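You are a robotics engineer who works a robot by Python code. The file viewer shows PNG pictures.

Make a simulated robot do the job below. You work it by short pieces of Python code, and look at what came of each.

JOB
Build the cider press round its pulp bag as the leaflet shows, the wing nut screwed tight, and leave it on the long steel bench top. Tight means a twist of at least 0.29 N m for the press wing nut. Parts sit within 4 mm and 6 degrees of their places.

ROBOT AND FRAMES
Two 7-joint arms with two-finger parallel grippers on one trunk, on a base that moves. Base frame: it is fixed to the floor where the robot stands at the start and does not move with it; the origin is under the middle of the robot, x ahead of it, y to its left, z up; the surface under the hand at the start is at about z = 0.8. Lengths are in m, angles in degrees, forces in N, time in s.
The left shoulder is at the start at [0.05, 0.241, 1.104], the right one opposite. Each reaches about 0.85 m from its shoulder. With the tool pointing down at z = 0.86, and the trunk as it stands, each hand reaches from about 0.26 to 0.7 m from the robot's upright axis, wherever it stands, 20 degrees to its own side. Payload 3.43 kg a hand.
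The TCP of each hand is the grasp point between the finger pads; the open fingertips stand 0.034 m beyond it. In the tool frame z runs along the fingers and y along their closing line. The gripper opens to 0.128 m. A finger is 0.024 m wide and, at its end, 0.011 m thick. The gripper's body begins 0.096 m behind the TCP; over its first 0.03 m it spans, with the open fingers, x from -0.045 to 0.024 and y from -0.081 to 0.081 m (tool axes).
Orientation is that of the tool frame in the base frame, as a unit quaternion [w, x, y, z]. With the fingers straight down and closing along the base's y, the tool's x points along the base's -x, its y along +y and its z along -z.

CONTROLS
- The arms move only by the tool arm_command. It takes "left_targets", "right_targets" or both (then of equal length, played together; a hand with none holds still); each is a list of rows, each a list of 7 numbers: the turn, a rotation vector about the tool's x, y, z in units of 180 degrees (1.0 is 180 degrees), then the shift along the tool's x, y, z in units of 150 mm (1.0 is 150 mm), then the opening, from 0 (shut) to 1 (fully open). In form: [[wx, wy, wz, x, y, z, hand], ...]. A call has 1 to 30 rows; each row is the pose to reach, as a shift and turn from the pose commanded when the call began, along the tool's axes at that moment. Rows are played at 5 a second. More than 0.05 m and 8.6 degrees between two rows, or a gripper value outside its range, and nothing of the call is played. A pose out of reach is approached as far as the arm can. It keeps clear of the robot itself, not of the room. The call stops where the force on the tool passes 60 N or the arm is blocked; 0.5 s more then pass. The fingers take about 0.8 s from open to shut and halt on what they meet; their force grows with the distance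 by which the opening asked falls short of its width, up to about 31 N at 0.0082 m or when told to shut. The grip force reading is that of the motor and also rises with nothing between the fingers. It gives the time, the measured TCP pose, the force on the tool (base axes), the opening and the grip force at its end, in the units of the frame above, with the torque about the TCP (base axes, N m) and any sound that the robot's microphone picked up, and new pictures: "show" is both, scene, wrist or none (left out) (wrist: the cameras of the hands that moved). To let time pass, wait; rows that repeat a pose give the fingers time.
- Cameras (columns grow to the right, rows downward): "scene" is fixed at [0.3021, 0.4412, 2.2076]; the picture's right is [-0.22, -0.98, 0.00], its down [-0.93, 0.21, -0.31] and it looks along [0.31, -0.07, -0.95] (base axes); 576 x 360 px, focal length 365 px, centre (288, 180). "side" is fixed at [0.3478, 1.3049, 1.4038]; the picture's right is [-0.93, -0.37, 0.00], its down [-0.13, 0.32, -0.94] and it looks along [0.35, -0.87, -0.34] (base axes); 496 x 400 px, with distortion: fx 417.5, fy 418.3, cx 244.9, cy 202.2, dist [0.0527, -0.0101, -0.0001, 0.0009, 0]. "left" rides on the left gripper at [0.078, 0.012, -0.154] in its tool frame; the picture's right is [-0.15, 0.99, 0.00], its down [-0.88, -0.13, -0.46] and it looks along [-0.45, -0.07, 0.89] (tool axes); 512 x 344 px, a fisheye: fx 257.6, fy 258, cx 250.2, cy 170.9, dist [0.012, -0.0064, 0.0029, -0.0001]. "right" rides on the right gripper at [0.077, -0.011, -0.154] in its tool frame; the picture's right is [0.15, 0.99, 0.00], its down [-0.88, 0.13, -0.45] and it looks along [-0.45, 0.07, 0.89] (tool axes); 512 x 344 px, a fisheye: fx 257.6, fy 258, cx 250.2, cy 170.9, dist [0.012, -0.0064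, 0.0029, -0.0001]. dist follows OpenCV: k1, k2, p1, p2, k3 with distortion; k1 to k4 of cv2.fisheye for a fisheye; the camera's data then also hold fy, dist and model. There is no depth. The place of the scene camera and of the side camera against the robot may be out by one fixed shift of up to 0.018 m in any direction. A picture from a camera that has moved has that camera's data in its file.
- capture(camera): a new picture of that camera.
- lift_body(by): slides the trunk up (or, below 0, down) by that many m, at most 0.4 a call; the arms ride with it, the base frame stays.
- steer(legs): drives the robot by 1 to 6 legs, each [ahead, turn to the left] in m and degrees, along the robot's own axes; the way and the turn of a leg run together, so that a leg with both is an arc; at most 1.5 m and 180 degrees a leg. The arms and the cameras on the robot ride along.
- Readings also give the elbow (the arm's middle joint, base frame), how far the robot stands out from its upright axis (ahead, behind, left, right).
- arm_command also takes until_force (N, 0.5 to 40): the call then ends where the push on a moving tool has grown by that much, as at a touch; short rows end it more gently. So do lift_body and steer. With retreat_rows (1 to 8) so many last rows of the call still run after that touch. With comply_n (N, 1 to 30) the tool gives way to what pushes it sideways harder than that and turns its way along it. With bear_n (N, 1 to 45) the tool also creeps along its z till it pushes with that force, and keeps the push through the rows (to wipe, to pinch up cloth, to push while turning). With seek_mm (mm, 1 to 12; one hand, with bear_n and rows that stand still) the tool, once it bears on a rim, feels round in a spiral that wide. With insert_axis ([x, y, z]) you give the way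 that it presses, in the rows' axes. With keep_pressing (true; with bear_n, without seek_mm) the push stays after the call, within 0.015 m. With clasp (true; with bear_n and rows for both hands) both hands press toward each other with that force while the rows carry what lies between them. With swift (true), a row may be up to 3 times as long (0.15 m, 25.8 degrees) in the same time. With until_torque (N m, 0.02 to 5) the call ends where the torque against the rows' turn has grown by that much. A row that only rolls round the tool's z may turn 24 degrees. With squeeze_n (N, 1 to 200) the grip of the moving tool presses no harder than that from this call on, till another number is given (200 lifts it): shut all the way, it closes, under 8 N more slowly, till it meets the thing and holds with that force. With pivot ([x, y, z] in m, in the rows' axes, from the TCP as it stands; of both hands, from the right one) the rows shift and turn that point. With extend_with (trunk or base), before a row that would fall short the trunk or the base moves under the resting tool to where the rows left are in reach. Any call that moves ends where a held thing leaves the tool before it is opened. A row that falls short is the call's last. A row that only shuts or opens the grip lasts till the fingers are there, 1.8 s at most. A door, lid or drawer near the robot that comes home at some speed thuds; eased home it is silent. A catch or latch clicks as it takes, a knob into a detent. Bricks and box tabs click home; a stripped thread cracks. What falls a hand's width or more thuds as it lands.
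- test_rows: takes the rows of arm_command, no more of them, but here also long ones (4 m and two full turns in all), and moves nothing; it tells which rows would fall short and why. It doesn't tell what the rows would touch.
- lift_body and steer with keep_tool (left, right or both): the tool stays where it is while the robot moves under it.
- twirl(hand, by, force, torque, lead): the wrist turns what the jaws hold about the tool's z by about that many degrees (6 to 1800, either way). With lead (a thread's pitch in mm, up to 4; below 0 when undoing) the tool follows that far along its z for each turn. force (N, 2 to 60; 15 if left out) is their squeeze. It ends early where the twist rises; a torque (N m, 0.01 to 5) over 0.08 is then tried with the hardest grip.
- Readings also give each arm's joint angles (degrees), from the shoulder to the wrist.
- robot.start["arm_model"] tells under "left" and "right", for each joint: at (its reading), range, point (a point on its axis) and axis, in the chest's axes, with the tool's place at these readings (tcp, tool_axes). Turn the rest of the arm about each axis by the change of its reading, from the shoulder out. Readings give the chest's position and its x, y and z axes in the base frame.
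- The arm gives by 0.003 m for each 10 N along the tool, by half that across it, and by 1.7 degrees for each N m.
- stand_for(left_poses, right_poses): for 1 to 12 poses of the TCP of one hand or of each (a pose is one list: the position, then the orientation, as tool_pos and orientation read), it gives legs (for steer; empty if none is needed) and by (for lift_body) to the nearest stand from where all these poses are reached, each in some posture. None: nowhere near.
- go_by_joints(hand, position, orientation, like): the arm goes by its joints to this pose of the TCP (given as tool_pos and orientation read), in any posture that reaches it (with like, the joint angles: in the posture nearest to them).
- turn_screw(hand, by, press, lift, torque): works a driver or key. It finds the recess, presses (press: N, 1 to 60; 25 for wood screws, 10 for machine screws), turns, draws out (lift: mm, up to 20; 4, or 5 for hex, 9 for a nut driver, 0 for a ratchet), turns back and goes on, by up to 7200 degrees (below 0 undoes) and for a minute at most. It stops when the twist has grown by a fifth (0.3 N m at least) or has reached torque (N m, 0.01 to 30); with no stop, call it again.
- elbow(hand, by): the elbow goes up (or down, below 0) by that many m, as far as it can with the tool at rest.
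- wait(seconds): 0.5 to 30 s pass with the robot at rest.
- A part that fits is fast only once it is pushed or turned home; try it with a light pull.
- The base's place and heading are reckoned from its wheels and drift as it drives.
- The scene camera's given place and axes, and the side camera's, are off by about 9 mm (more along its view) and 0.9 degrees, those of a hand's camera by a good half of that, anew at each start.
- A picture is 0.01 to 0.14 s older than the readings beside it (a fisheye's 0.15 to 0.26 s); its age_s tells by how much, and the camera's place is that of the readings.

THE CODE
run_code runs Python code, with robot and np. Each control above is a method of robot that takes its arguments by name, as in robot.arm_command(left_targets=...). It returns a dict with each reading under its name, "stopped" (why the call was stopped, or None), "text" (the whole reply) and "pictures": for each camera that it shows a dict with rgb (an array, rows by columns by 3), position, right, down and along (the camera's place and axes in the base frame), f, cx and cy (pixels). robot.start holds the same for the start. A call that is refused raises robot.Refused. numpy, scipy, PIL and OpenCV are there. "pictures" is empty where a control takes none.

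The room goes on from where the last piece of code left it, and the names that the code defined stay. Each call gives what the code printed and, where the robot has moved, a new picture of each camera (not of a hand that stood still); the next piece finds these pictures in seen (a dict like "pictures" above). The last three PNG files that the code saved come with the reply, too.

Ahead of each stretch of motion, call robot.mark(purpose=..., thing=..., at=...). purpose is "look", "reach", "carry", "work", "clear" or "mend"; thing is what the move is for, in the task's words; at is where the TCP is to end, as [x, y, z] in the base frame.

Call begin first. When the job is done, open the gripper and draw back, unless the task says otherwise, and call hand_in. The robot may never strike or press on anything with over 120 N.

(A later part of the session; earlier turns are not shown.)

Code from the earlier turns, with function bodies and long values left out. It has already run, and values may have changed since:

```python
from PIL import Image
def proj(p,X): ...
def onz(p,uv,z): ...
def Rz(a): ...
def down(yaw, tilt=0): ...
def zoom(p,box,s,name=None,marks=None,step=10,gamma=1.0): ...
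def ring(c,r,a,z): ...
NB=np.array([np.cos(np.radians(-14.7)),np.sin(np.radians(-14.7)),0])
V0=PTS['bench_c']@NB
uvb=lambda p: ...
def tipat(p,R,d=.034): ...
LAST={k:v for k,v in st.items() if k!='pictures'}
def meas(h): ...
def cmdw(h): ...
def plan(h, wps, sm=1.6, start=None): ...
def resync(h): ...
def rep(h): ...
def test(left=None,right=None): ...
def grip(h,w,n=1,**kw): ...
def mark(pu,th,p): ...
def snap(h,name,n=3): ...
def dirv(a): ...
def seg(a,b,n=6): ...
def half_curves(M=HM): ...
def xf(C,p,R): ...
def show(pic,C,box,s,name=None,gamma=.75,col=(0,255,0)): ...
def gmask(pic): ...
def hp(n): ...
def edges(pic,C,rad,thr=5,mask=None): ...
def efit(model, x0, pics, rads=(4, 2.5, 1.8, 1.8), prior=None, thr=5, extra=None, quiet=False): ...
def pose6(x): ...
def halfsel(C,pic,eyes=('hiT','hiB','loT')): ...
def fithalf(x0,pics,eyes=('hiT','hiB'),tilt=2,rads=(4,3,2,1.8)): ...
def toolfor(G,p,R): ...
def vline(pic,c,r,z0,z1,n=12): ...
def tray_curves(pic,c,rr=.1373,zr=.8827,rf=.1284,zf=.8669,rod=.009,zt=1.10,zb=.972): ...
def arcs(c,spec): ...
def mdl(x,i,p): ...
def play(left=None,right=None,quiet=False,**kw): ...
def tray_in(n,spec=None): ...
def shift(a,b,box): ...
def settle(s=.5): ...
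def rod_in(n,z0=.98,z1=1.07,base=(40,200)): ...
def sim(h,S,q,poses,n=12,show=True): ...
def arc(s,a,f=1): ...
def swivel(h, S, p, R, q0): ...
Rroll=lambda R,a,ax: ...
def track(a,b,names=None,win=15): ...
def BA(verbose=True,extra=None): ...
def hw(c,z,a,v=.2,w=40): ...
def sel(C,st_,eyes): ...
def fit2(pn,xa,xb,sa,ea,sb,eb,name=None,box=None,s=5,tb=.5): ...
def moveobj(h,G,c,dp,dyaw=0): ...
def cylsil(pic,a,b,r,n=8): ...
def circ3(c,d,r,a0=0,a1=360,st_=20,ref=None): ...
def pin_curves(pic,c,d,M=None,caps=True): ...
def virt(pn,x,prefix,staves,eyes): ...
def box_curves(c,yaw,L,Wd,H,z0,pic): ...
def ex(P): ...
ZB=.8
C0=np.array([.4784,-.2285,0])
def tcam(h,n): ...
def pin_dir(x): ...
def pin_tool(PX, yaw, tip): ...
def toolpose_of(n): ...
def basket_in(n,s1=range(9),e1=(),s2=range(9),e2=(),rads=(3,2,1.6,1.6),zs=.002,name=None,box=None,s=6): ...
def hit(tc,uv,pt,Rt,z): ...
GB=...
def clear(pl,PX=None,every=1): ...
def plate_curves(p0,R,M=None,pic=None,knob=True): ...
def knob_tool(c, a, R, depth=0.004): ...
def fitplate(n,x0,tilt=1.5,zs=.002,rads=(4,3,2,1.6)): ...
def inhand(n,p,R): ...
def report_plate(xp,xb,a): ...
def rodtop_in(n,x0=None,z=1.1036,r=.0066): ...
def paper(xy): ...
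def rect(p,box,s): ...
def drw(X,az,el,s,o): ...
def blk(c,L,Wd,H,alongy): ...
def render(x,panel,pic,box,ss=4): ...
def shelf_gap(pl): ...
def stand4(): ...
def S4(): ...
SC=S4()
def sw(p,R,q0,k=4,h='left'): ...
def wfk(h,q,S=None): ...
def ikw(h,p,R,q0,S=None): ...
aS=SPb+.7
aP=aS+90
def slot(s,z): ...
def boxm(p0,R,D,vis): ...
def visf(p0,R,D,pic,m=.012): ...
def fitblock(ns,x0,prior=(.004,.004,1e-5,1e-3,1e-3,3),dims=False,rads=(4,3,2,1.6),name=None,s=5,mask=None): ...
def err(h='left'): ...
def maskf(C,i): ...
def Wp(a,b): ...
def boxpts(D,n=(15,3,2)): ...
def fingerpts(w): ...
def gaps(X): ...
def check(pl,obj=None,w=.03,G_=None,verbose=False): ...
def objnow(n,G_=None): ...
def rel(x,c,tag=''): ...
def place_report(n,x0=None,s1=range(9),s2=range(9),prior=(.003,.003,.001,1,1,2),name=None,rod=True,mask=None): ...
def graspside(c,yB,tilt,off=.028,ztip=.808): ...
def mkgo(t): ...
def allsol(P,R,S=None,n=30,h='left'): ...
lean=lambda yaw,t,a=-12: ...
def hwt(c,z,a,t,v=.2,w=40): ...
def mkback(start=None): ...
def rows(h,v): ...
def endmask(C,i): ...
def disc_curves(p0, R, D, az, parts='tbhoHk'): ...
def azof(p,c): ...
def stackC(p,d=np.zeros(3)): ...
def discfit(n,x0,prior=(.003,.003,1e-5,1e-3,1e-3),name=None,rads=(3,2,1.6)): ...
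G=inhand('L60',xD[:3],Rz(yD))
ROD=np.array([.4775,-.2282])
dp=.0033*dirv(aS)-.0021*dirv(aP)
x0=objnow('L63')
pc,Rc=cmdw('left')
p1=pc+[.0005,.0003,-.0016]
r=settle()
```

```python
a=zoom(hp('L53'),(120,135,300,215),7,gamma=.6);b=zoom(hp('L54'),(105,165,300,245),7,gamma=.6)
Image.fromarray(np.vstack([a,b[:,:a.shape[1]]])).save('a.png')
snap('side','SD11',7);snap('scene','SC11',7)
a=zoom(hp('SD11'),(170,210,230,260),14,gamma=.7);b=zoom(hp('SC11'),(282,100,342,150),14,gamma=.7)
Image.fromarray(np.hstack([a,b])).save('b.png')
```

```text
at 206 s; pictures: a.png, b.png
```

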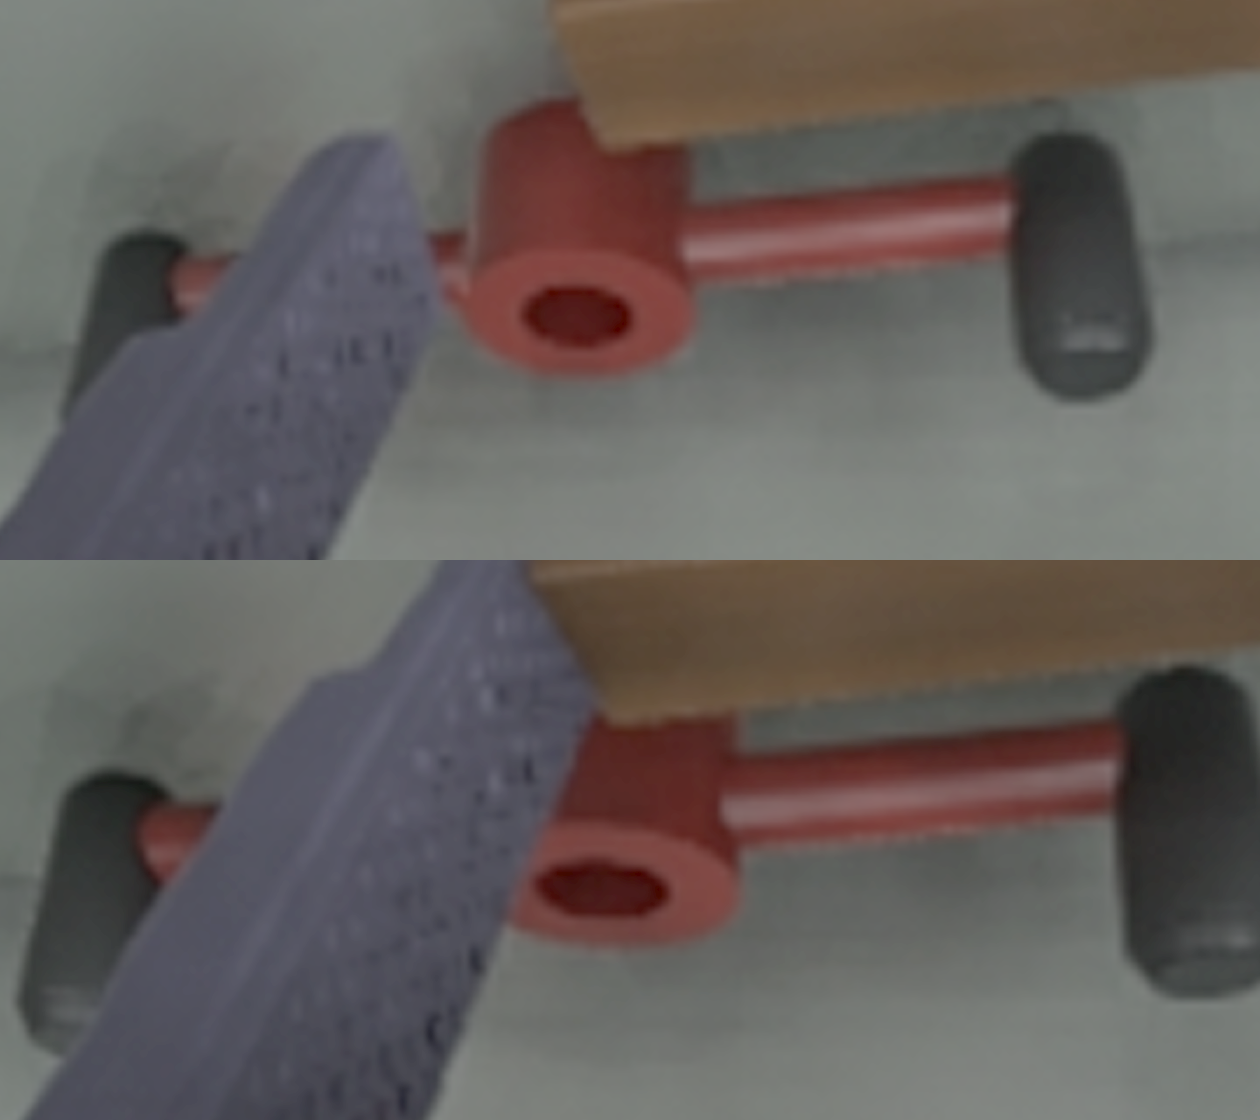

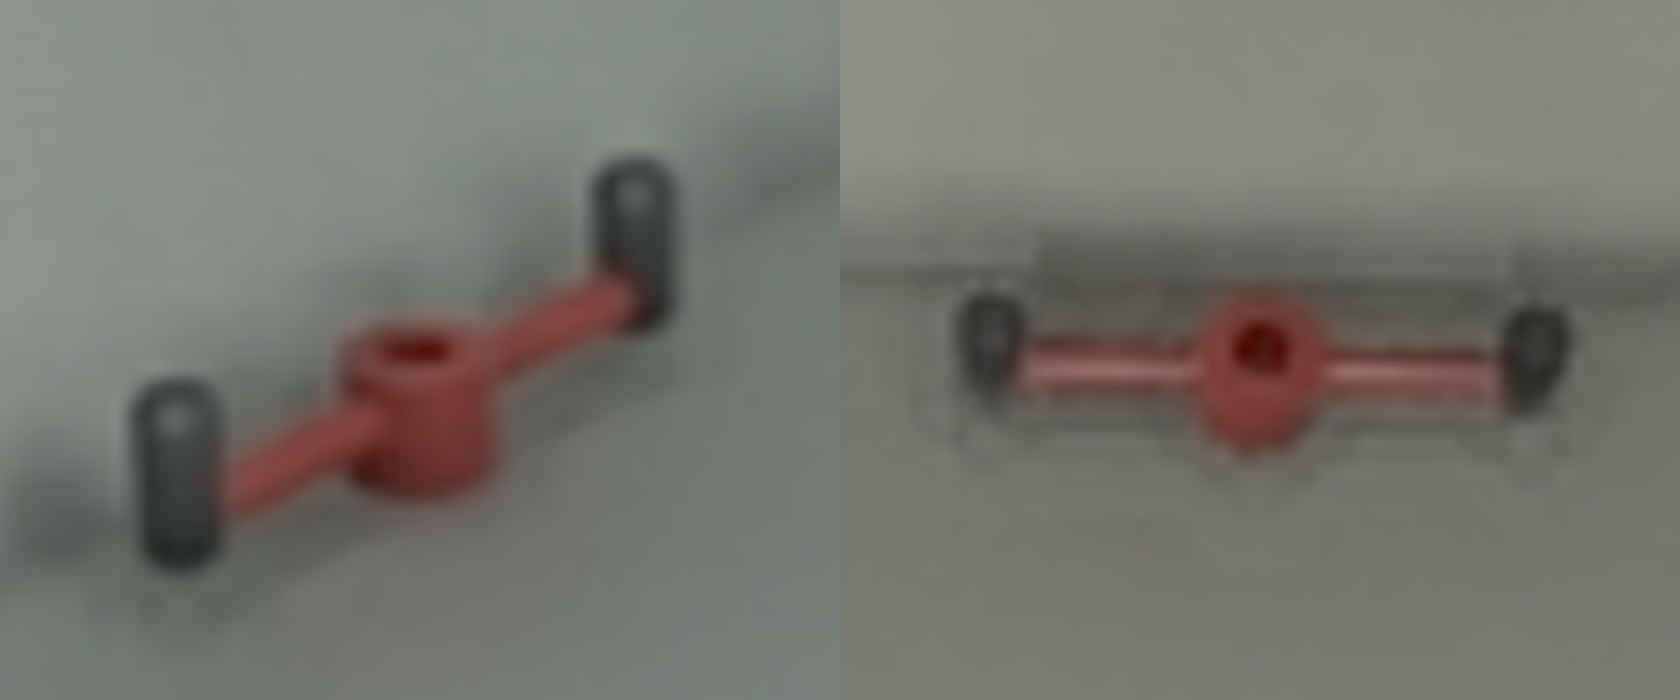

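```python
NK=['rh','H','ro','ra','za','d','rk','z0','z1']
ND=np.array([.019,.033,.0088,.006,.024,.08,.0095,.012,.054])
def nut_curves(p0,R,D,pic,az,parts=('top','hole','bot','hs','a+','a-','k+','k-')):
    rh,H,ro,ra,za,d,rk,z0,z1=D;C=[];w=lambda v:p0+R@np.array(v,float);X=lambda A:p0+A@R.T
    if 'top' in parts: C.append(('top',X(ring((0,0),rh,np.arange(0,361,12),H))))
    if 'hole' in parts: C.append(('hole',X(ring((0,0),ro,np.arange(0,361,20),H))))
    if 'bot' in parts: C.append(('bot',X(ring((0,0),rh,az[0]+np.arange(-75,76,12.5),0))))
    if 'hs' in parts: C+=[('hs',l) for l in cylsil(pic,w([0,0,.002]),w([0,0,za-ra-.002]),rh,5)]
    for s,n,a in((1,'+',az[1]),(-1,'-',az[2])):
        if 'a'+n in parts: C+=[('a'+n,l) for l in cylsil(pic,w([s*(rh+.004),0,za]),w([s*(d-rk-.003),0,za]),ra,12)]
        if 'k'+n in parts:
            C+=[('k'+n,l) for l in cylsil(pic,w([s*d,0,za+ra+.001]),w([s*d,0,z1-.005]),rk,7)]
            C.append(('kt'+n,X(ring((s*d,0),rk*.72,a+180+np.arange(-40,41,20),z1))));C.append(('kb'+n,X(ring((s*d,0),rk*.8,a+np.arange(-40,41,20),z0))))
    return C
def nutaz(p,x): 
    p0,R=pose6(x);c=R.T@(p['position']-p0);return [np.degrees(np.arctan2(c[1],c[0]-s*.08)) for s in(0,1,-1)]
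xN=np.array([.951,.193,ZB,0,0,75.5])
ns=('L53','L54','SD11','SC11');ps=[hp(n) for n in ns];azs=[nutaz(p,xN) for p in ps]
PT=[('top','hole','bot','hs','a+','k+'),('hole','a+','k+','k-'),('top','bot','hs','a+','a-','k+','k-'),('top','hole','bot','a+','a-','k+','k-')]
def mn(x,i,p): return nut_curves(np.r_[x[10+2*i:12+2*i],ZB],Rz(x[9]),x[:9],p,azs[i],PT[i])
x0=np.r_[ND,75.5,np.tile(xN[:2],4)]
def shownut(x):
    B=[((120,135,300,215),6),((110,165,290,245),6),((170,210,230,260),9),((282,100,342,150),9)]
    I=[show(p,mn(x,i,p),*B[i],gamma=.6) for i,p in enumerate(ps)]
    Image.fromarray(np.vstack([I[0],I[1],np.hstack(I[2:])])).save('a.png')
x=efit(mn,x0,ps,rads=(4,3,2,1.6,1.4,1.4),prior=[.002,.003,.001,.001,.003,.002,.001,.004,.004,2]+[.004]*8,thr=4)
shownut(x);print(dict(zip(NK,x[:9].round(4))))
```

```text
edges [106, 71, 133, 144] rms 0.46 x [ 0.0182  0.0302  0.0089  0.0036  0.0213  0.08    0.0104  0.0092  0.0501 75.4579  0.947   0.1934  0.9471  0.1926  0.9513  0.1872  0.9478  0.1919] sig [0.0002 0.0003 0.0001 0.0001 0.0003 0.0002 0.0001 0.0004 0.0003 0.1495 0.0004 0.0003 0.0005 0.0003 0.0004 0.0007 0.0004 0.0004]
{'rh': np.float64(0.0182), 'H': np.float64(0.0302), 'ro': np.float64(0.0089), 'ra': np.float64(0.0036), 'za': np.float64(0.0213), 'd': np.float64(0.08), 'rk': np.float64(0.0104), 'z0': np.float64(0.0092), 'z1': np.float64(0.0501)}
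at 206 s; pictures: a.png
```

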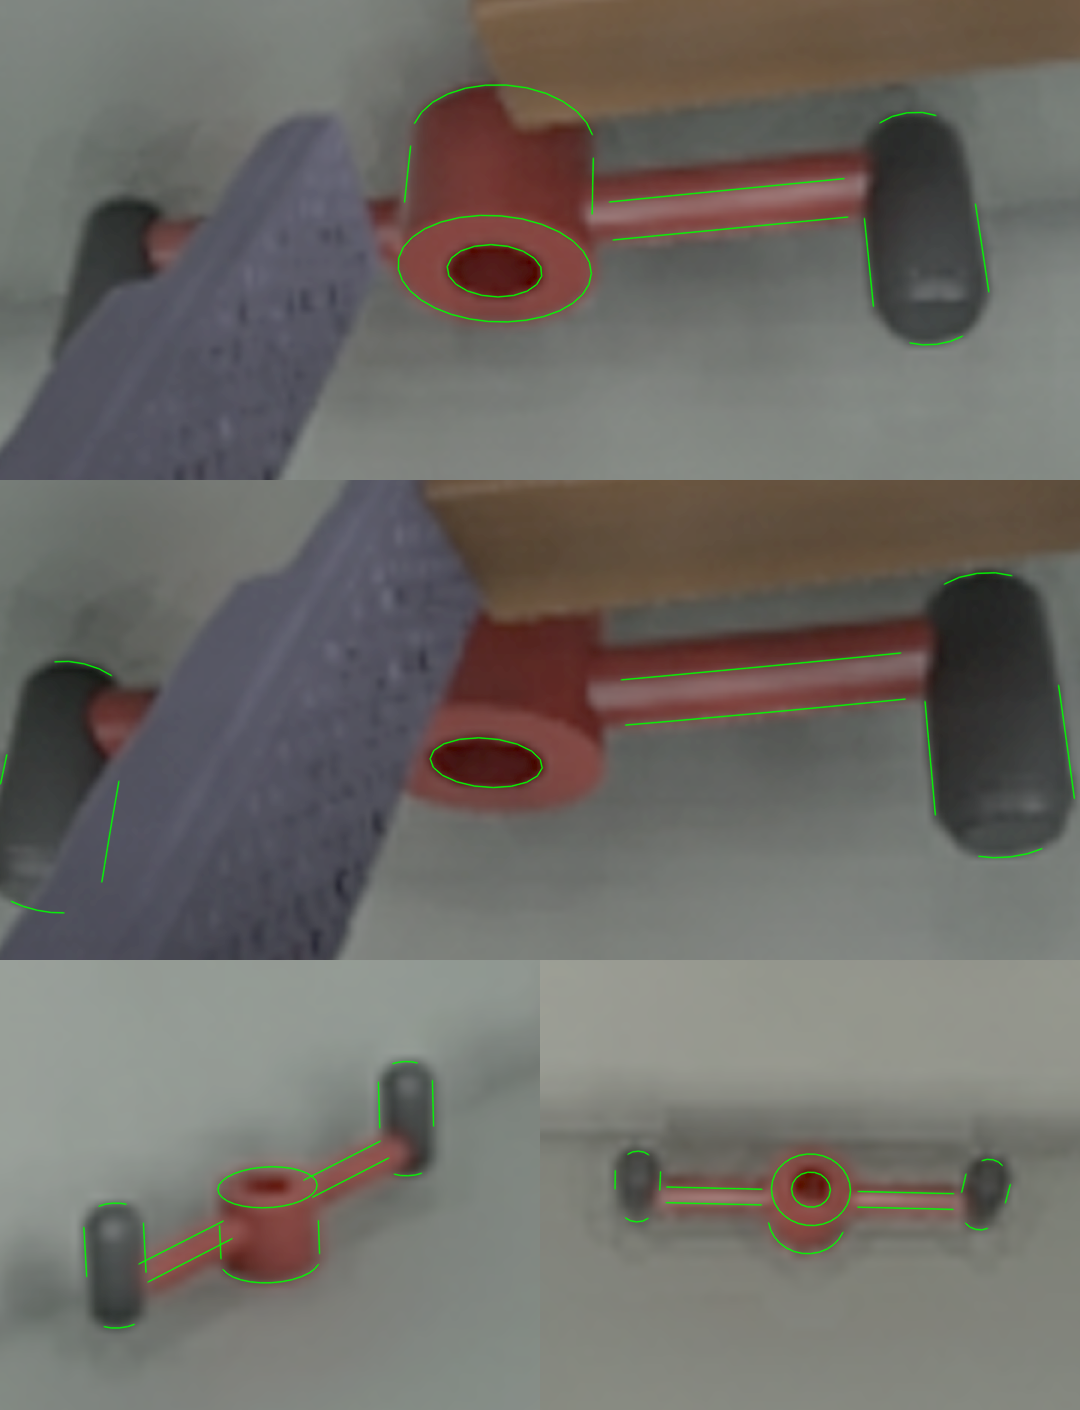

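```python
ND=x[:9].copy();ND[3]=.0062;ND[4]=.020
xN=np.array([.947,.193,ZB,0,0,75.5]);print('hub u,v',uvb(xN[:3]))
pc,Rc=cmdw('left');qn=np.array(LAST['left_joint angles'])
aN_=xN[5];th=25
def armgrasp(xN,th,s=.038,deep=.0065):
    R=lean(xN[5],th,xN[5]-90);c=np.r_[xN[:2]-s*dirv(xN[5])[:2],ZB+ND[4]];return tipat(c+R[:,2]*deep,R),R
Pg,Rg=armgrasp(xN,th);print(Pg,'wrist dist',np.linalg.norm(Pg-Rg[:,2]*.236-[.268,.089,1.215]))
go=plan('left',[(pc+[0,0,.058],Rc,.055,.13),((.56,-.16,1.15),lean(-5,5),.045,.2),((.70,-.02,1.05),lean(30,14),.035,.235,42),((.82,.12,.95),lean(62,23),.028,.235,42),(Pg-Rg[:,2]*.05,Rg,.028,.18,42)],start=(pc,Rc,.055/.128))
dn=plan('left',[(Pg,Rg,None,.1)],start=go[-1])
NP=np.array([.785,.19]);mv=np.r_[NP-xN[:2],0]
out=plan('left',[(Pg+[-.004,0,.012],Rg,None,.08),(Pg+mv+[0,0,.012],Rg,None,.15),(Pg+mv,Rg,None,.05),(np.r_[NP,.841],down(aN_),None,.1)],start=dn[-1])
back=plan('left',[(np.r_[NP,.89],None,None,.14),((.66,0,1.07),down(70),None,.22),((.55,-.15,1.18),down(62),None,.22),(np.r_[ROD,1.17],down(56),None,.16),(np.r_[ROD,1.143],down(56),None,.08)],start=out[-1])
check(go+dn+out);r=test(left=go+dn);r=test(left=go+dn+out+back)
q=sim('left',SC,qn,[(p,R) for p,R,g in (go+dn+out+back)[::4]+back[-1:]],n=4)
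X=Pg+np.vstack([fingerpts(.028),GB])@Rg.T;print('min z',X[:,2].min(),'max v',(X@NB-V0).max())
p=hp('SC11');print('rag corner',onz(p,(352,153),.805),onz(p,(372,125),.805))
```

```text
hub u,v (0.427, 0.561)
[0.9262 0.1591 0.8449] wrist dist 0.5906890272735942
{'hand-rod': 15, 'hand-ubF0': 20, 'hand-ubF1': 20, 'hand-ubF2': 26, 'hand-ubF3': 21, 'hand-ubF4': 20, 'hand-ubN0': 20, 'hand-ubN1': 20, 'hand-ubN2': 26, 'hand-ubN3': 20, 'hand-ubN4': 20} shelf 0.154
24 rows: every row is in reach
56 rows: every row is in reach
  q [-46. 136.  57. 105. 119. -83.  83.] err 0.0002 margin 11 elbow [0.534 0.067 1.373]
  q [-37. 127.  53. 104. 117. -91.  86.] err 0.0000 margin 13 elbow [0.535 0.125 1.371]
  q [-27.  99.  39. 109.  92. -93.  97.] err 0.0000 margin 22 elbow [0.537 0.235 1.266]
  q [-25.  71.  42.  99.  64. -92.  96.] err 0.0001 margin 19 elbow [0.493 0.285 1.131]
  q [-17.  69.  30.  69.  63. -70.  94.] err 0.0001 margin 28 elbow [0.497 0.273 1.116]
  q [  6.  69.   9.  48.  65. -62.  88.] err 0.0001 margin 46 elbow [0.52  0.235 1.112]
  q [ 19.  65.   2.  39.  62. -60.  82.] err 0.0001 margin 37 elbow [0.53  0.207 1.102]
  q [-38.  63.  39.  81.  62. -61. 107.] err 0.0002 margin 28 elbow [0.454 0.311 1.104]
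  q [-42.  59.  43.  87.  62. -69. 108.] err 0.0000 margin 24 elbow [0.436 0.322 1.098]
  q [-26.  76.  20.  62.  82. -79.  97.] err 0.0001 margin 26 elbow [0.504 0.278 1.148]
  q [-36.  75.  46.  86.  77. -98. 112.] err 0.0001 margin 17 elbow [0.495 0.292 1.155]
  q [ -32.   89.   48.  102.   92. -106.  136.] err 0.0001 margin 9 elbow [0.527 0.26  1.217]
  q [-33. 115.  51. 103. 114. -99. 151.] err 0.0000 margin 10 elbow [0.541 0.178 1.335]
  q [-38. 136.  56. 100. 125. -90. 156.] err 0.0000 margin 11 elbow [0.521 0.083 1.396]
  q [-41. 139.  54. 102. 124. -85. 157.] err 0.0000 margin 8 elbow [0.521 0.069 1.395]
min z 0.8035435428407444 max v 0.5861377043080109
rag corner [[0.7986 0.0565 0.805 ]] [[ 0.9019 -0.0612  0.805 ]]
at 206 s; pictures: scene, side
```

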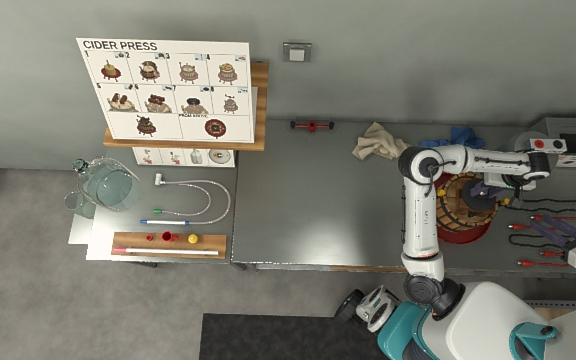

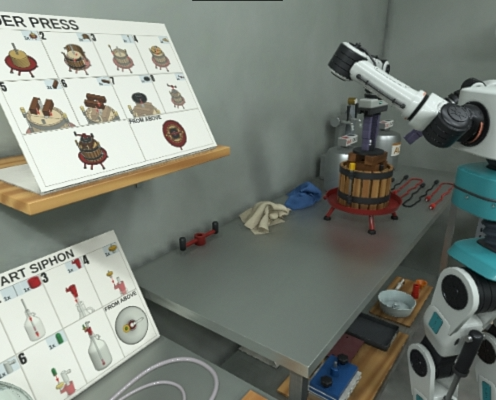

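```python
mark('clear','black disc',pc+[0,0,.058]);grip('left',.055,quiet=True);snap('left','L64',5)
mark('reach','wing nut',go[-1][0])
r=play(left=go,quiet=True);settle();rep('left');snap('left','L65',5)
def nutfit(n,x0,parts,prior=(.004,.004,1e-5,1e-3,1e-3,3),rads=(4,3,2,1.6),name=None,box=None,s=5,thr=4):
    ns=[n] if isinstance(n,str) else n;parts=[parts] if isinstance(n,str) else parts
    ps=[hp(k) for k in ns];azs=[nutaz(p,x0) for p in ps];m=lambda x,i,p:nut_curves(*pose6(x),ND,p,azs[i],parts[i])
    x=efit(m,x0,ps,rads=rads,prior=list(prior),thr=thr)
    if name:
        uv=proj(ps[0],np.vstack([c for _,c in m(x,0,ps[0])]));lo=uv.min(0)-20;hi=uv.max(0)+20
        show(ps[0],m(x,0,ps[0]),box or (lo[0],lo[1],hi[0],hi[1]),s,name,gamma=.6)
    return x
xN2=nutfit('L65',xN,('top','hole','a-','k-'),name='a.png')
p=hp('L64');xr=rodtop_in('L64');xd=discfit('L64',np.r_[xr[:2],1.057,0,0],prior=(.003,.003,.002,1,1));xb=basket_in('L64',range(9),(),(),());rel(xd,C0+xb[:3],'disc');rel(xr,C0+xb[:3],'rod');
```

```text
info  ['left_mean force: [-0.01, -0.01, -1.6]', 'right_mean force: [-0.17, -0.27, -0.19]', "left joints allow a turn about the tool's z of: [260.0, -90.0]", 'stops so far: 1']
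info  ["left joints allow a turn about the tool's z of: [260.0, -80.0]", 'stops so far: 1']
left t 212.2 p [0.9065 0.1624 0.8876] err mm [ 0.7 -2.  -2.6] deg [-0.3  0.   0.1] F [-0.5, 0.6, 0.1] T [0.04, 0.0, 0.02] w 0.0286 gf 0.1 
   q [-1.8, 74.1, 7.5, 53.0, 73.3, -59.8, 92.2] elbow [0.519  0.2518 1.1332]
edges [88] rms 0.52 x [ 0.9465  0.1943  0.8     0.      0.     74.9102] sig [0.0001 0.0001 0.     0.001  0.001  0.223 ]
edges [20] rms 0.42 x [ 0.4803 -0.2278  0.0074] sig [0.0002 0.0002 0.0001]
edges [68] rms 0.55 x [ 0.4794 -0.2284  1.0588  0.6038  0.3789] sig [0.0003 0.0002 0.0007 0.5771 0.7036]
edges [180] rms 0.58 x [0.0015 0.0006 0.0007 0.7986] sig [0.0001 0.0001 0.0002 0.0589]
disc along -0.3 across -0.6 
rod along 0.3 across 0.2
at 212 s; pictures: scene, left, side, a.png
```

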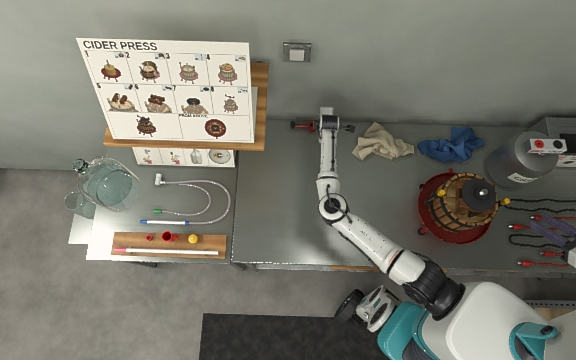

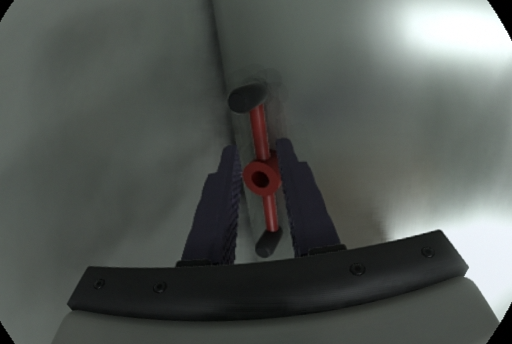

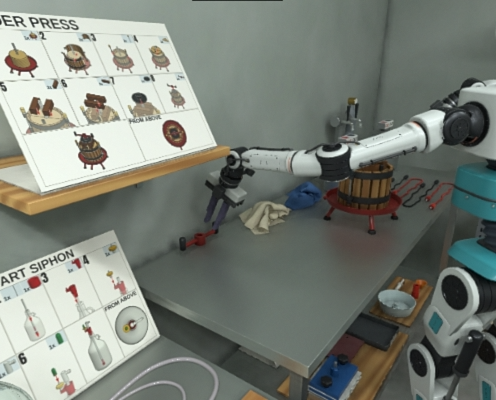

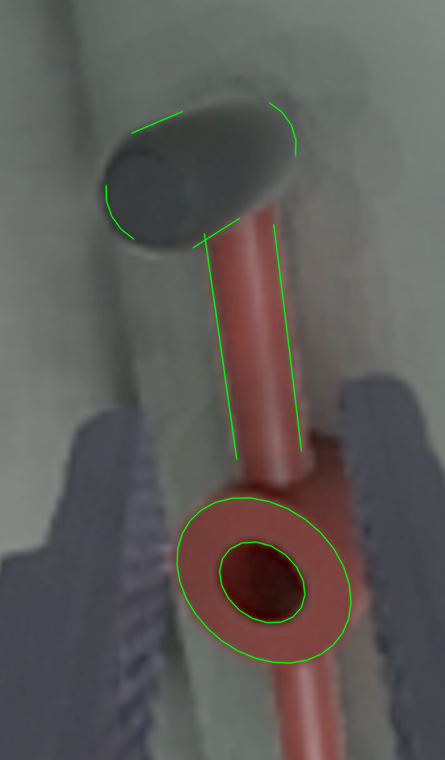

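```python
def redpic(n):
    p=dict(hp(n));p.pop('_f',None);a=p['rgb'].astype(float);r_=(a[...,0]-a[...,1])/(a.sum(2)+30)
    p['rgb']=np.repeat((np.clip((r_+.02)*6,0,1)**2*255)[...,None],3,2).astype(np.uint8);return p
ns=('L53','L54','L65');ps=[hp(n) for n in ns]+[redpic(n) for n in ns];azs=[nutaz(p,xN2) for p in ps]
PT=[('top','hole','bot','hs','k+'),('hole','k+'),('top','hole','k-','k+'),('a+',),('a+',),('a-','a+')]
def mn(x,i,p): return nut_curves(np.r_[x[10+2*(i%3):12+2*(i%3)],ZB],Rz(x[9]),x[:9],p,azs[i],PT[i])
x=efit(mn,np.r_[ND,75.2,.947,.1934,.9471,.1926,.9465,.1943],ps,rads=(3,2,1.6,1.4),prior=[.002,.003,.001,.001,.003,.002,.001,.004,.004,2]+[.002]*6,thr=4)
print(dict(zip(NK,x[:9].round(4))))
a=show(ps[0],mn(x,0,ps[0])+mn(x,3,ps[0]),(170,135,300,215),6,gamma=.6);b=show(ps[2],mn(x,2,ps[2])+mn(x,5,ps[2]),(215,75,305,265),5,gamma=.6)
Image.fromarray(a).save('a.png');Image.fromarray(b).save('b.png')
```

```text
edges [83, 38, 85, 22, 22, 44] rms 0.35 x [ 0.0187  0.0301  0.009   0.0071  0.0184  0.0798  0.0104  0.0091  0.0502 75.472   0.9472  0.1935  0.9473  0.1927  0.9464  0.1943] sig [0.0001 0.0003 0.0001 0.0001 0.0003 0.0002 0.0001 0.0004 0.0003 0.0802 0.0004 0.0003 0.0005 0.0003 0.0002 0.0002]
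{'rh': np.float64(0.0187), 'H': np.float64(0.0301), 'ro': np.float64(0.009), 'ra': np.float64(0.0071), 'za': np.float64(0.0184), 'd': np.float64(0.0798), 'rk': np.float64(0.0104), 'z0': np.float64(0.0091), 'z1': np.float64(0.0502)}
at 212 s; pictures: a.png, b.png
```

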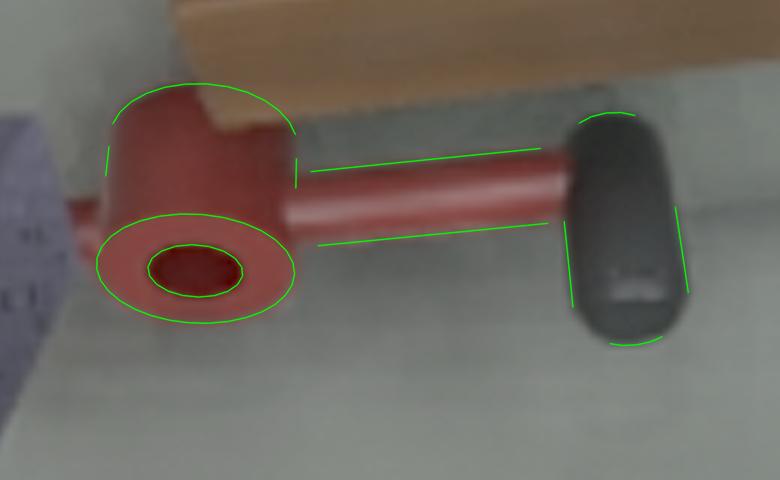

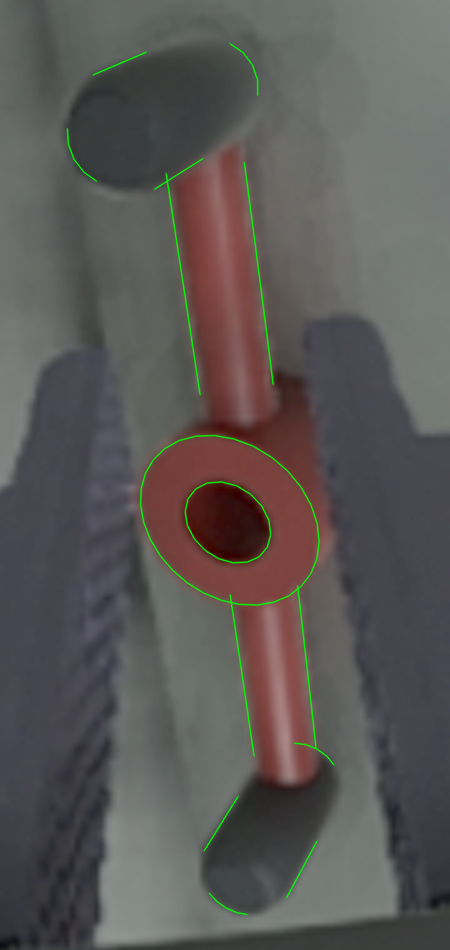

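```python
ND=x[:9].copy();ND[3]=.0062;ND[0]=.0184
xN=np.array([.9464,.1943,ZB,0,0,75.4])
Pg,Rg=armgrasp(xN,th,s=.037,deep=.0065);Pg=Pg-err()*[.6,.6,1]
mark('reach','wing nut',Pg)
r=play(left=plan('left',[(Pg-Rg[:,2]*.025,Rg,.024,.025),(Pg,Rg,.023,.025)]),until_force=4,quiet=True)
rep('left');pm,Rm=meas('left');c=np.r_[xN[:2]-.037*dirv(xN[5])[:2],ZB+ND[4]];print('arm centre in tool',(Rm.T@(c-pm)).round(4))
```

```text
info  ["left joints allow a turn about the tool's z of: [250.0, -90.0]", 'stops so far: 1']
left t 215.3 p [0.9242 0.1628 0.8445] err mm [-1.2  0.2 -1.5] deg [0.  0.2 0.1] F [0.2, -0.3, 0.1] T [0.0, -0.03, -0.01] w 0.0237 gf 0.1 
   q [20.9, 66.2, -4.2, 36.2, 66.1, -57.9, 81.5] elbow [0.5342 0.2064 1.1068]
arm centre in tool [ 0.001  -0.0014  0.0294]
at 215 s; pictures: scene, left, side
```

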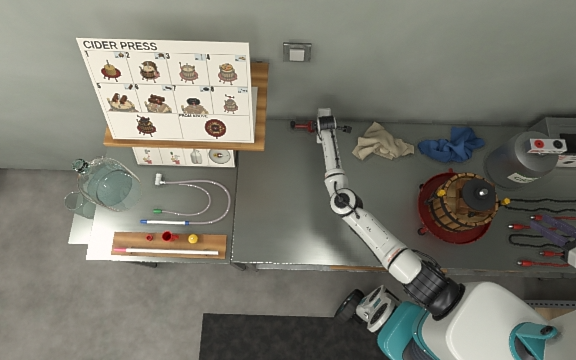

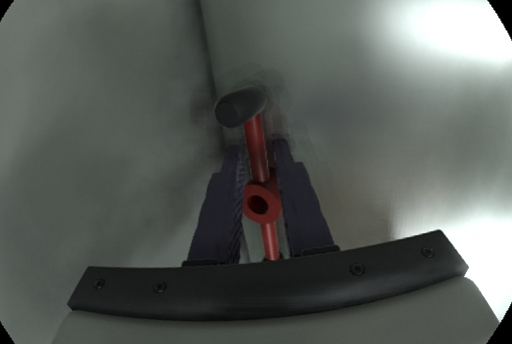

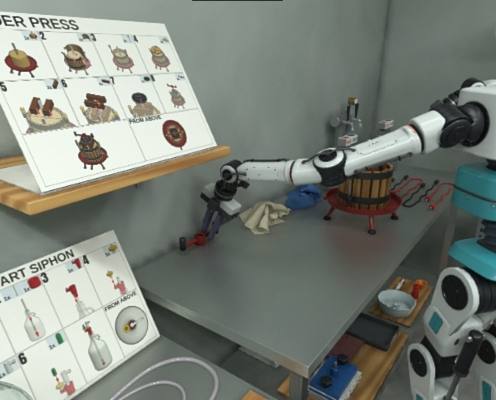

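```python
pc,Rc=cmdw('left');p1=pc+Rc@[0,-.0008,.0016]
play(left=[(p1,Rc,.02/.128)],quiet=True);grip('left',0,quiet=True);settle();rep('left');snap('left','L66',5)
xN=nutfit('L66',xN,('hole','top','k-'),prior=(.003,.003,.0003,1,1,2),name='a.png',box=(195,70,320,270),s=5)
G=inhand('L66',*pose6(xN));print(G, 'arm centre in tool',G[0]+G[1]@[-.037,0,ND[4]])
```

```text
info  ["left joints allow a turn about the tool's z of: [250.0, -90.0]", 'stops so far: 1']
info  ['left_mean force: [0.07, -0.31, -0.17]', 'right_mean force: [-0.3, 0.21, 0.02]', "left joints allow a turn about the tool's z of: [250.0, -90.0]", 'stops so far: 1']
left t 217.4 p [0.9257 0.1608 0.8424] err mm [-1.1 -1.4 -2.4] deg [0.1 0.3 0.1] F [-0.6, -0.3, 1.3] T [0.02, -0.03, 0.0] w 0.0135 gf 30.9 
   q [22.2, 65.8, -4.7, 35.2, 65.6, -57.8, 80.9] elbow [0.5341 0.2035 1.1071]
edges [53] rms 0.47 x [ 0.9459  0.193   0.7999 -0.3133  0.0028 75.5875] sig [0.0005 0.0004 0.0003 0.3958 0.6904 0.3008]
(array([-0.036 ,  0.0078,  0.0425]), array([[-1.    ,  0.0008, -0.0043],
       [ 0.0025,  0.9084, -0.4181],
       [ 0.0036, -0.4181, -0.9084]])) arm centre in tool [ 0.001  -0.      0.0256]
at 217 s; pictures: scene, left, side, a.png
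```

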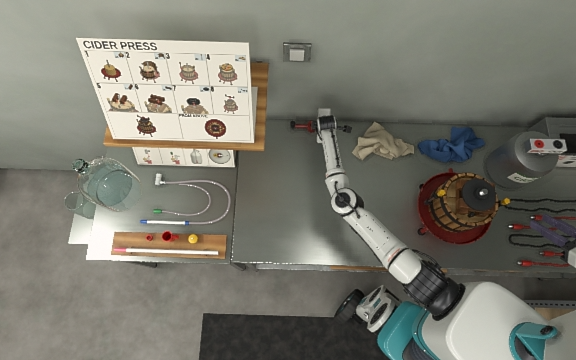

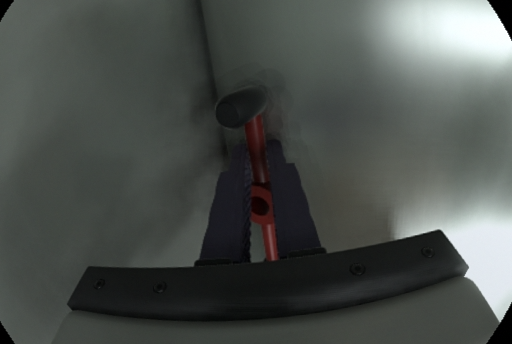

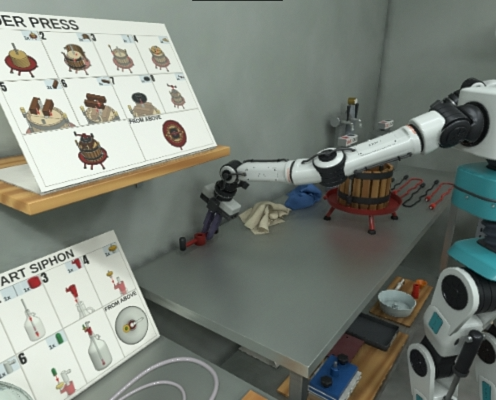

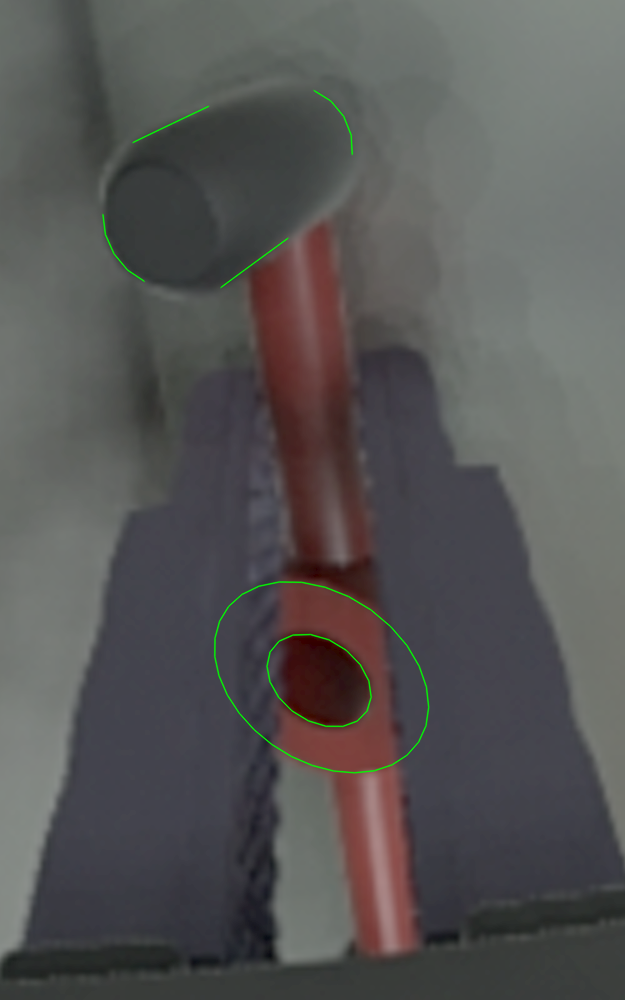

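```python
ND[3]=.0069
pl=plan('left',[hw(xN[:2]+[-.005,0],.812,xN[5],.07),hw(NP+[.012,0],.812,xN[5],.15),hw(NP,.806,xN[5],.06)])
r=test(left=pl);mark('carry','wing nut',pl[-1][0])
r=play(left=pl,quiet=True);r=settle();rep('left');print(r['left_mean force']);snap('left','L67',5)
x0=objnow('L67');print(x0)
xN=nutfit('L67',x0,('hole','top','k-'),prior=(.003,.003,.003,3,5,2),name='a.png',box=(195,70,320,270),s=4)
snap('side','SD12',5);zoom(hp('SD12'),(200,200,290,280),9,'b.png',gamma=.7);
```

```text
9 rows: every row is in reach
info  ["left joints allow a turn about the tool's z of: [290.0, -360.0]", 'stops so far: 1']
left t 220.0 p [0.7674 0.1564 0.8444] err mm [ 1.8 -1.3 -3.3] deg [-0.3  0.2  0.1] F [-1.0, -0.9, -3.4] T [-0.11, 0.05, -0.01] w 0.0135 gf 30.4 
   q [-40.9, 52.3, 44.2, 94.4, 54.2, -65.7, 110.0] elbow [0.4083 0.3277 1.0741]
[0.28, 0.14, -3.41]
[ 0.786   0.1879  0.8022 -0.366   0.3665 75.7448]
edges [56] rms 0.45 x [ 0.7854  0.1874  0.8024 -0.5335  0.9976 75.413 ] sig [0.0004 0.0005 0.0005 0.5356 0.7678 0.3004]
at 220 s; pictures: scene, left, side, a.png, b.png
```

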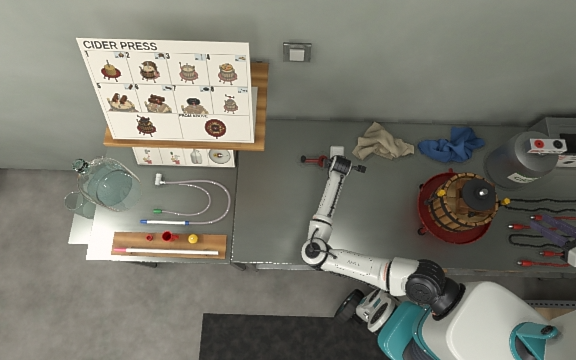

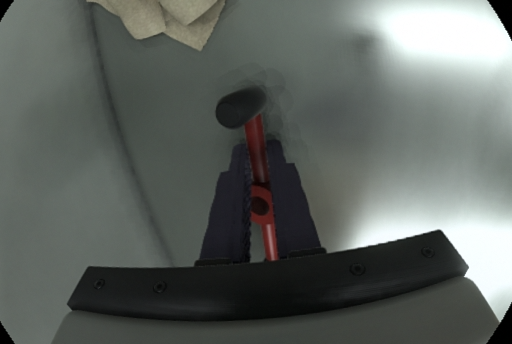

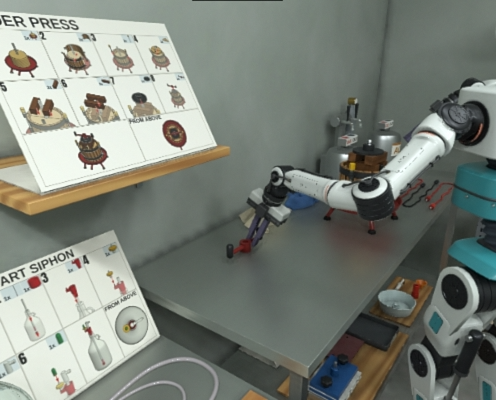

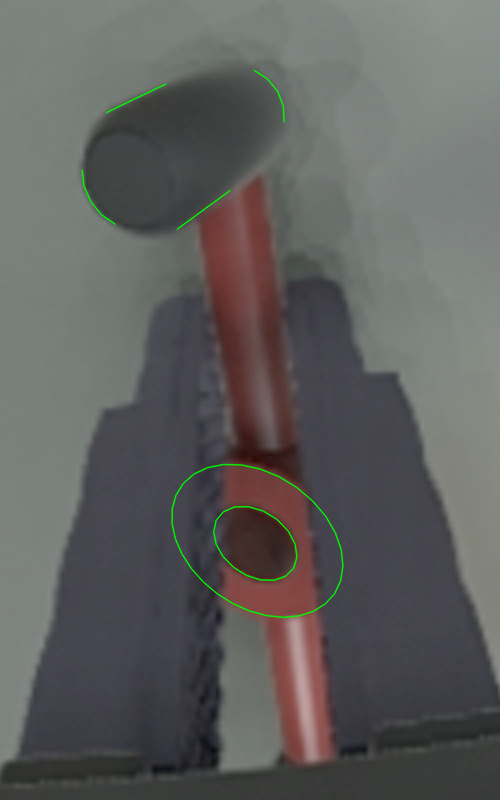

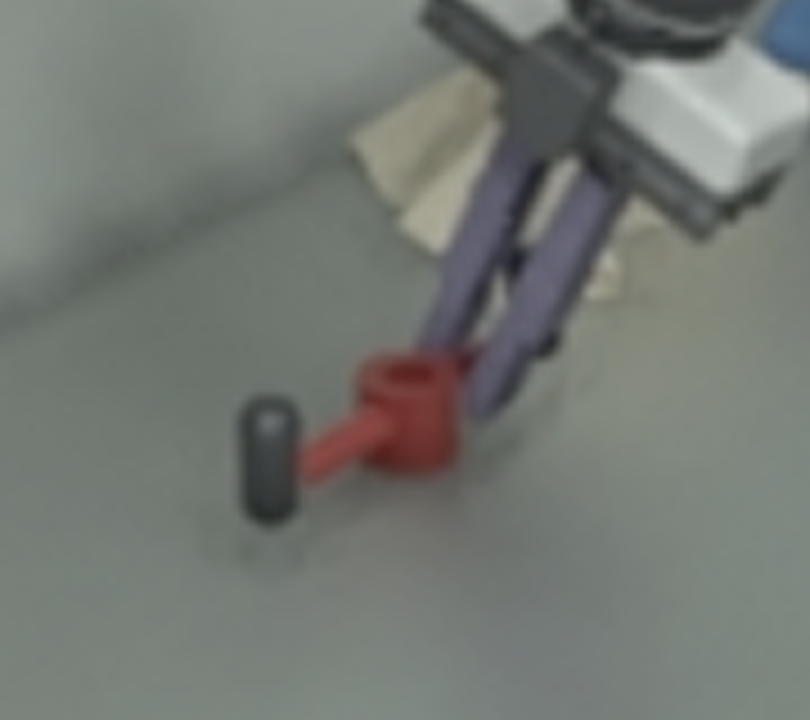

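```python
pc,Rc=cmdw('left')
r=play(left=plan('left',[(pc+[0,0,-.005],Rc,None,.012)]),until_force=2.5,quiet=True);rep('left')
pm,Rm=meas('left');print('nut bottom by hand',(pm+Rm@G[0]).round(4))
```

```text
info  ["left joints allow a turn about the tool's z of: [290.0, -360.0]", 'stops so far: 1']
left t 221.3 p [0.7663 0.155  0.8417] err mm [ 0.7 -2.7 -1. ] deg [-0.2 -0.   0.2] F [-0.8, 0.6, -2.1] T [-0.07, 0.01, -0.04] w 0.0135 gf 31.1 
   q [-40.8, 52.1, 43.7, 94.3, 53.8, -65.2, 110.0] elbow [0.4099 0.3258 1.0732]
nut bottom by hand [0.7856 0.1873 0.7999]
at 221 s; pictures: scene, side
```

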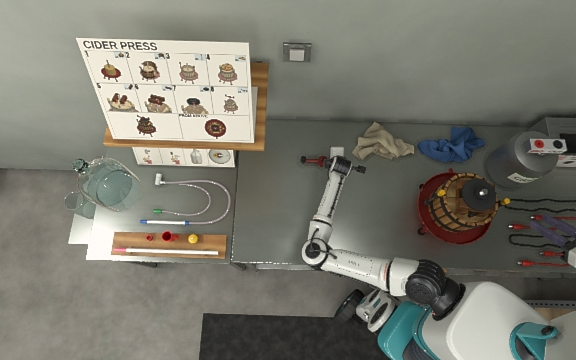

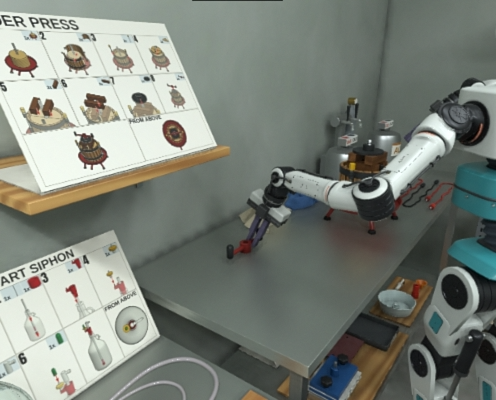

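```python
xN=np.r_[(pm+Rm@G[0])[:2],ZB,0,0,75.5];e=err()*[.8,.8,.8]
def tipp(s,z,th,lat=0):
    R=lean(xN[5],th,xN[5]-90);return tipat(np.r_[xN[:2]-s*dirv(xN[5])[:2]+lat*dirv(xN[5]-90)[:2],z],R)-e,R
mark('reach','wing nut',tipp(0,.8075,0)[0])
grip('left',.02,quiet=True)
pl=plan('left',[tipp(.037,.816,17,.001)+(.04,.04,30),tipp(.036,.815,4)+(.056,.04,30),tipp(.026,.812,0)+(.056,.06,30),tipp(0,.8075,0)+(.054,.07)])
for p,R,g in pl:
    X=p+e+fingerpts(g*.128)@R.T;print('%.3f'%X[:,2].min(),'w %.3f'%(g*.128),'hub gap %.3f'%(np.linalg.norm(X[X[:,2]<.831][:,:2]-xN[:2],axis=1).min()-.0184),end=' | ')
r=play(left=pl,quiet=True);settle();rep('left');snap('left','L68',5)
xN=nutfit('L68',xN,('hole','top','k-','k+','bot'),name='a.png',box=(195,20,320,270),s=4)
print(inhand('L68',*pose6(xN)))
```

```text
info  ['left_mean force: [-0.67, -0.01, 0.3]', 'right_mean force: [-0.37, -0.03, 0.3]', "left joints allow a turn about the tool's z of: [290.0, -360.0]", 'stops so far: 1']
0.803 w 0.025 hub gap 0.007 | 0.806 w 0.037 hub gap 0.011 | 0.808 w 0.046 hub gap 0.014 | 0.811 w 0.053 hub gap 0.016 | 0.812 w 0.056 hub gap 0.014 | 0.810 w 0.055 hub gap 0.010 | 0.808 w 0.054 hub gap 0.009 | 0.807 w 0.054 hub gap 0.009 | info  ["left joints allow a turn about the tool's z of: [270.0, -80.0]", 'stops so far: 1']
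left t 224.7 p [0.7835 0.1866 0.8425] err mm [-1.6 -2.8  0.2] deg [ 0.1 -0.1  0.3] F [-0.4, 0.0, 1.2] T [0.01, 0.01, 0.01] w 0.0542 gf 0.0 
   q [-21.3, 74.4, 17.7, 61.9, 79.1, -79.3, 97.3] elbow [0.5017 0.2735 1.1369]
edges [81] rms 0.66 x [ 0.7849  0.1882  0.8     0.     -0.     74.9485] sig [0.0001 0.0001 0.     0.001  0.001  0.0925]
(array([-0.0011, -0.0002,  0.042 ]), array([[-0.9999, -0.0153, -0.0006],
       [-0.0153,  0.9999, -0.0011],
       [ 0.0006, -0.0011, -1.    ]]))
at 225 s; pictures: scene, left, side, a.png
```

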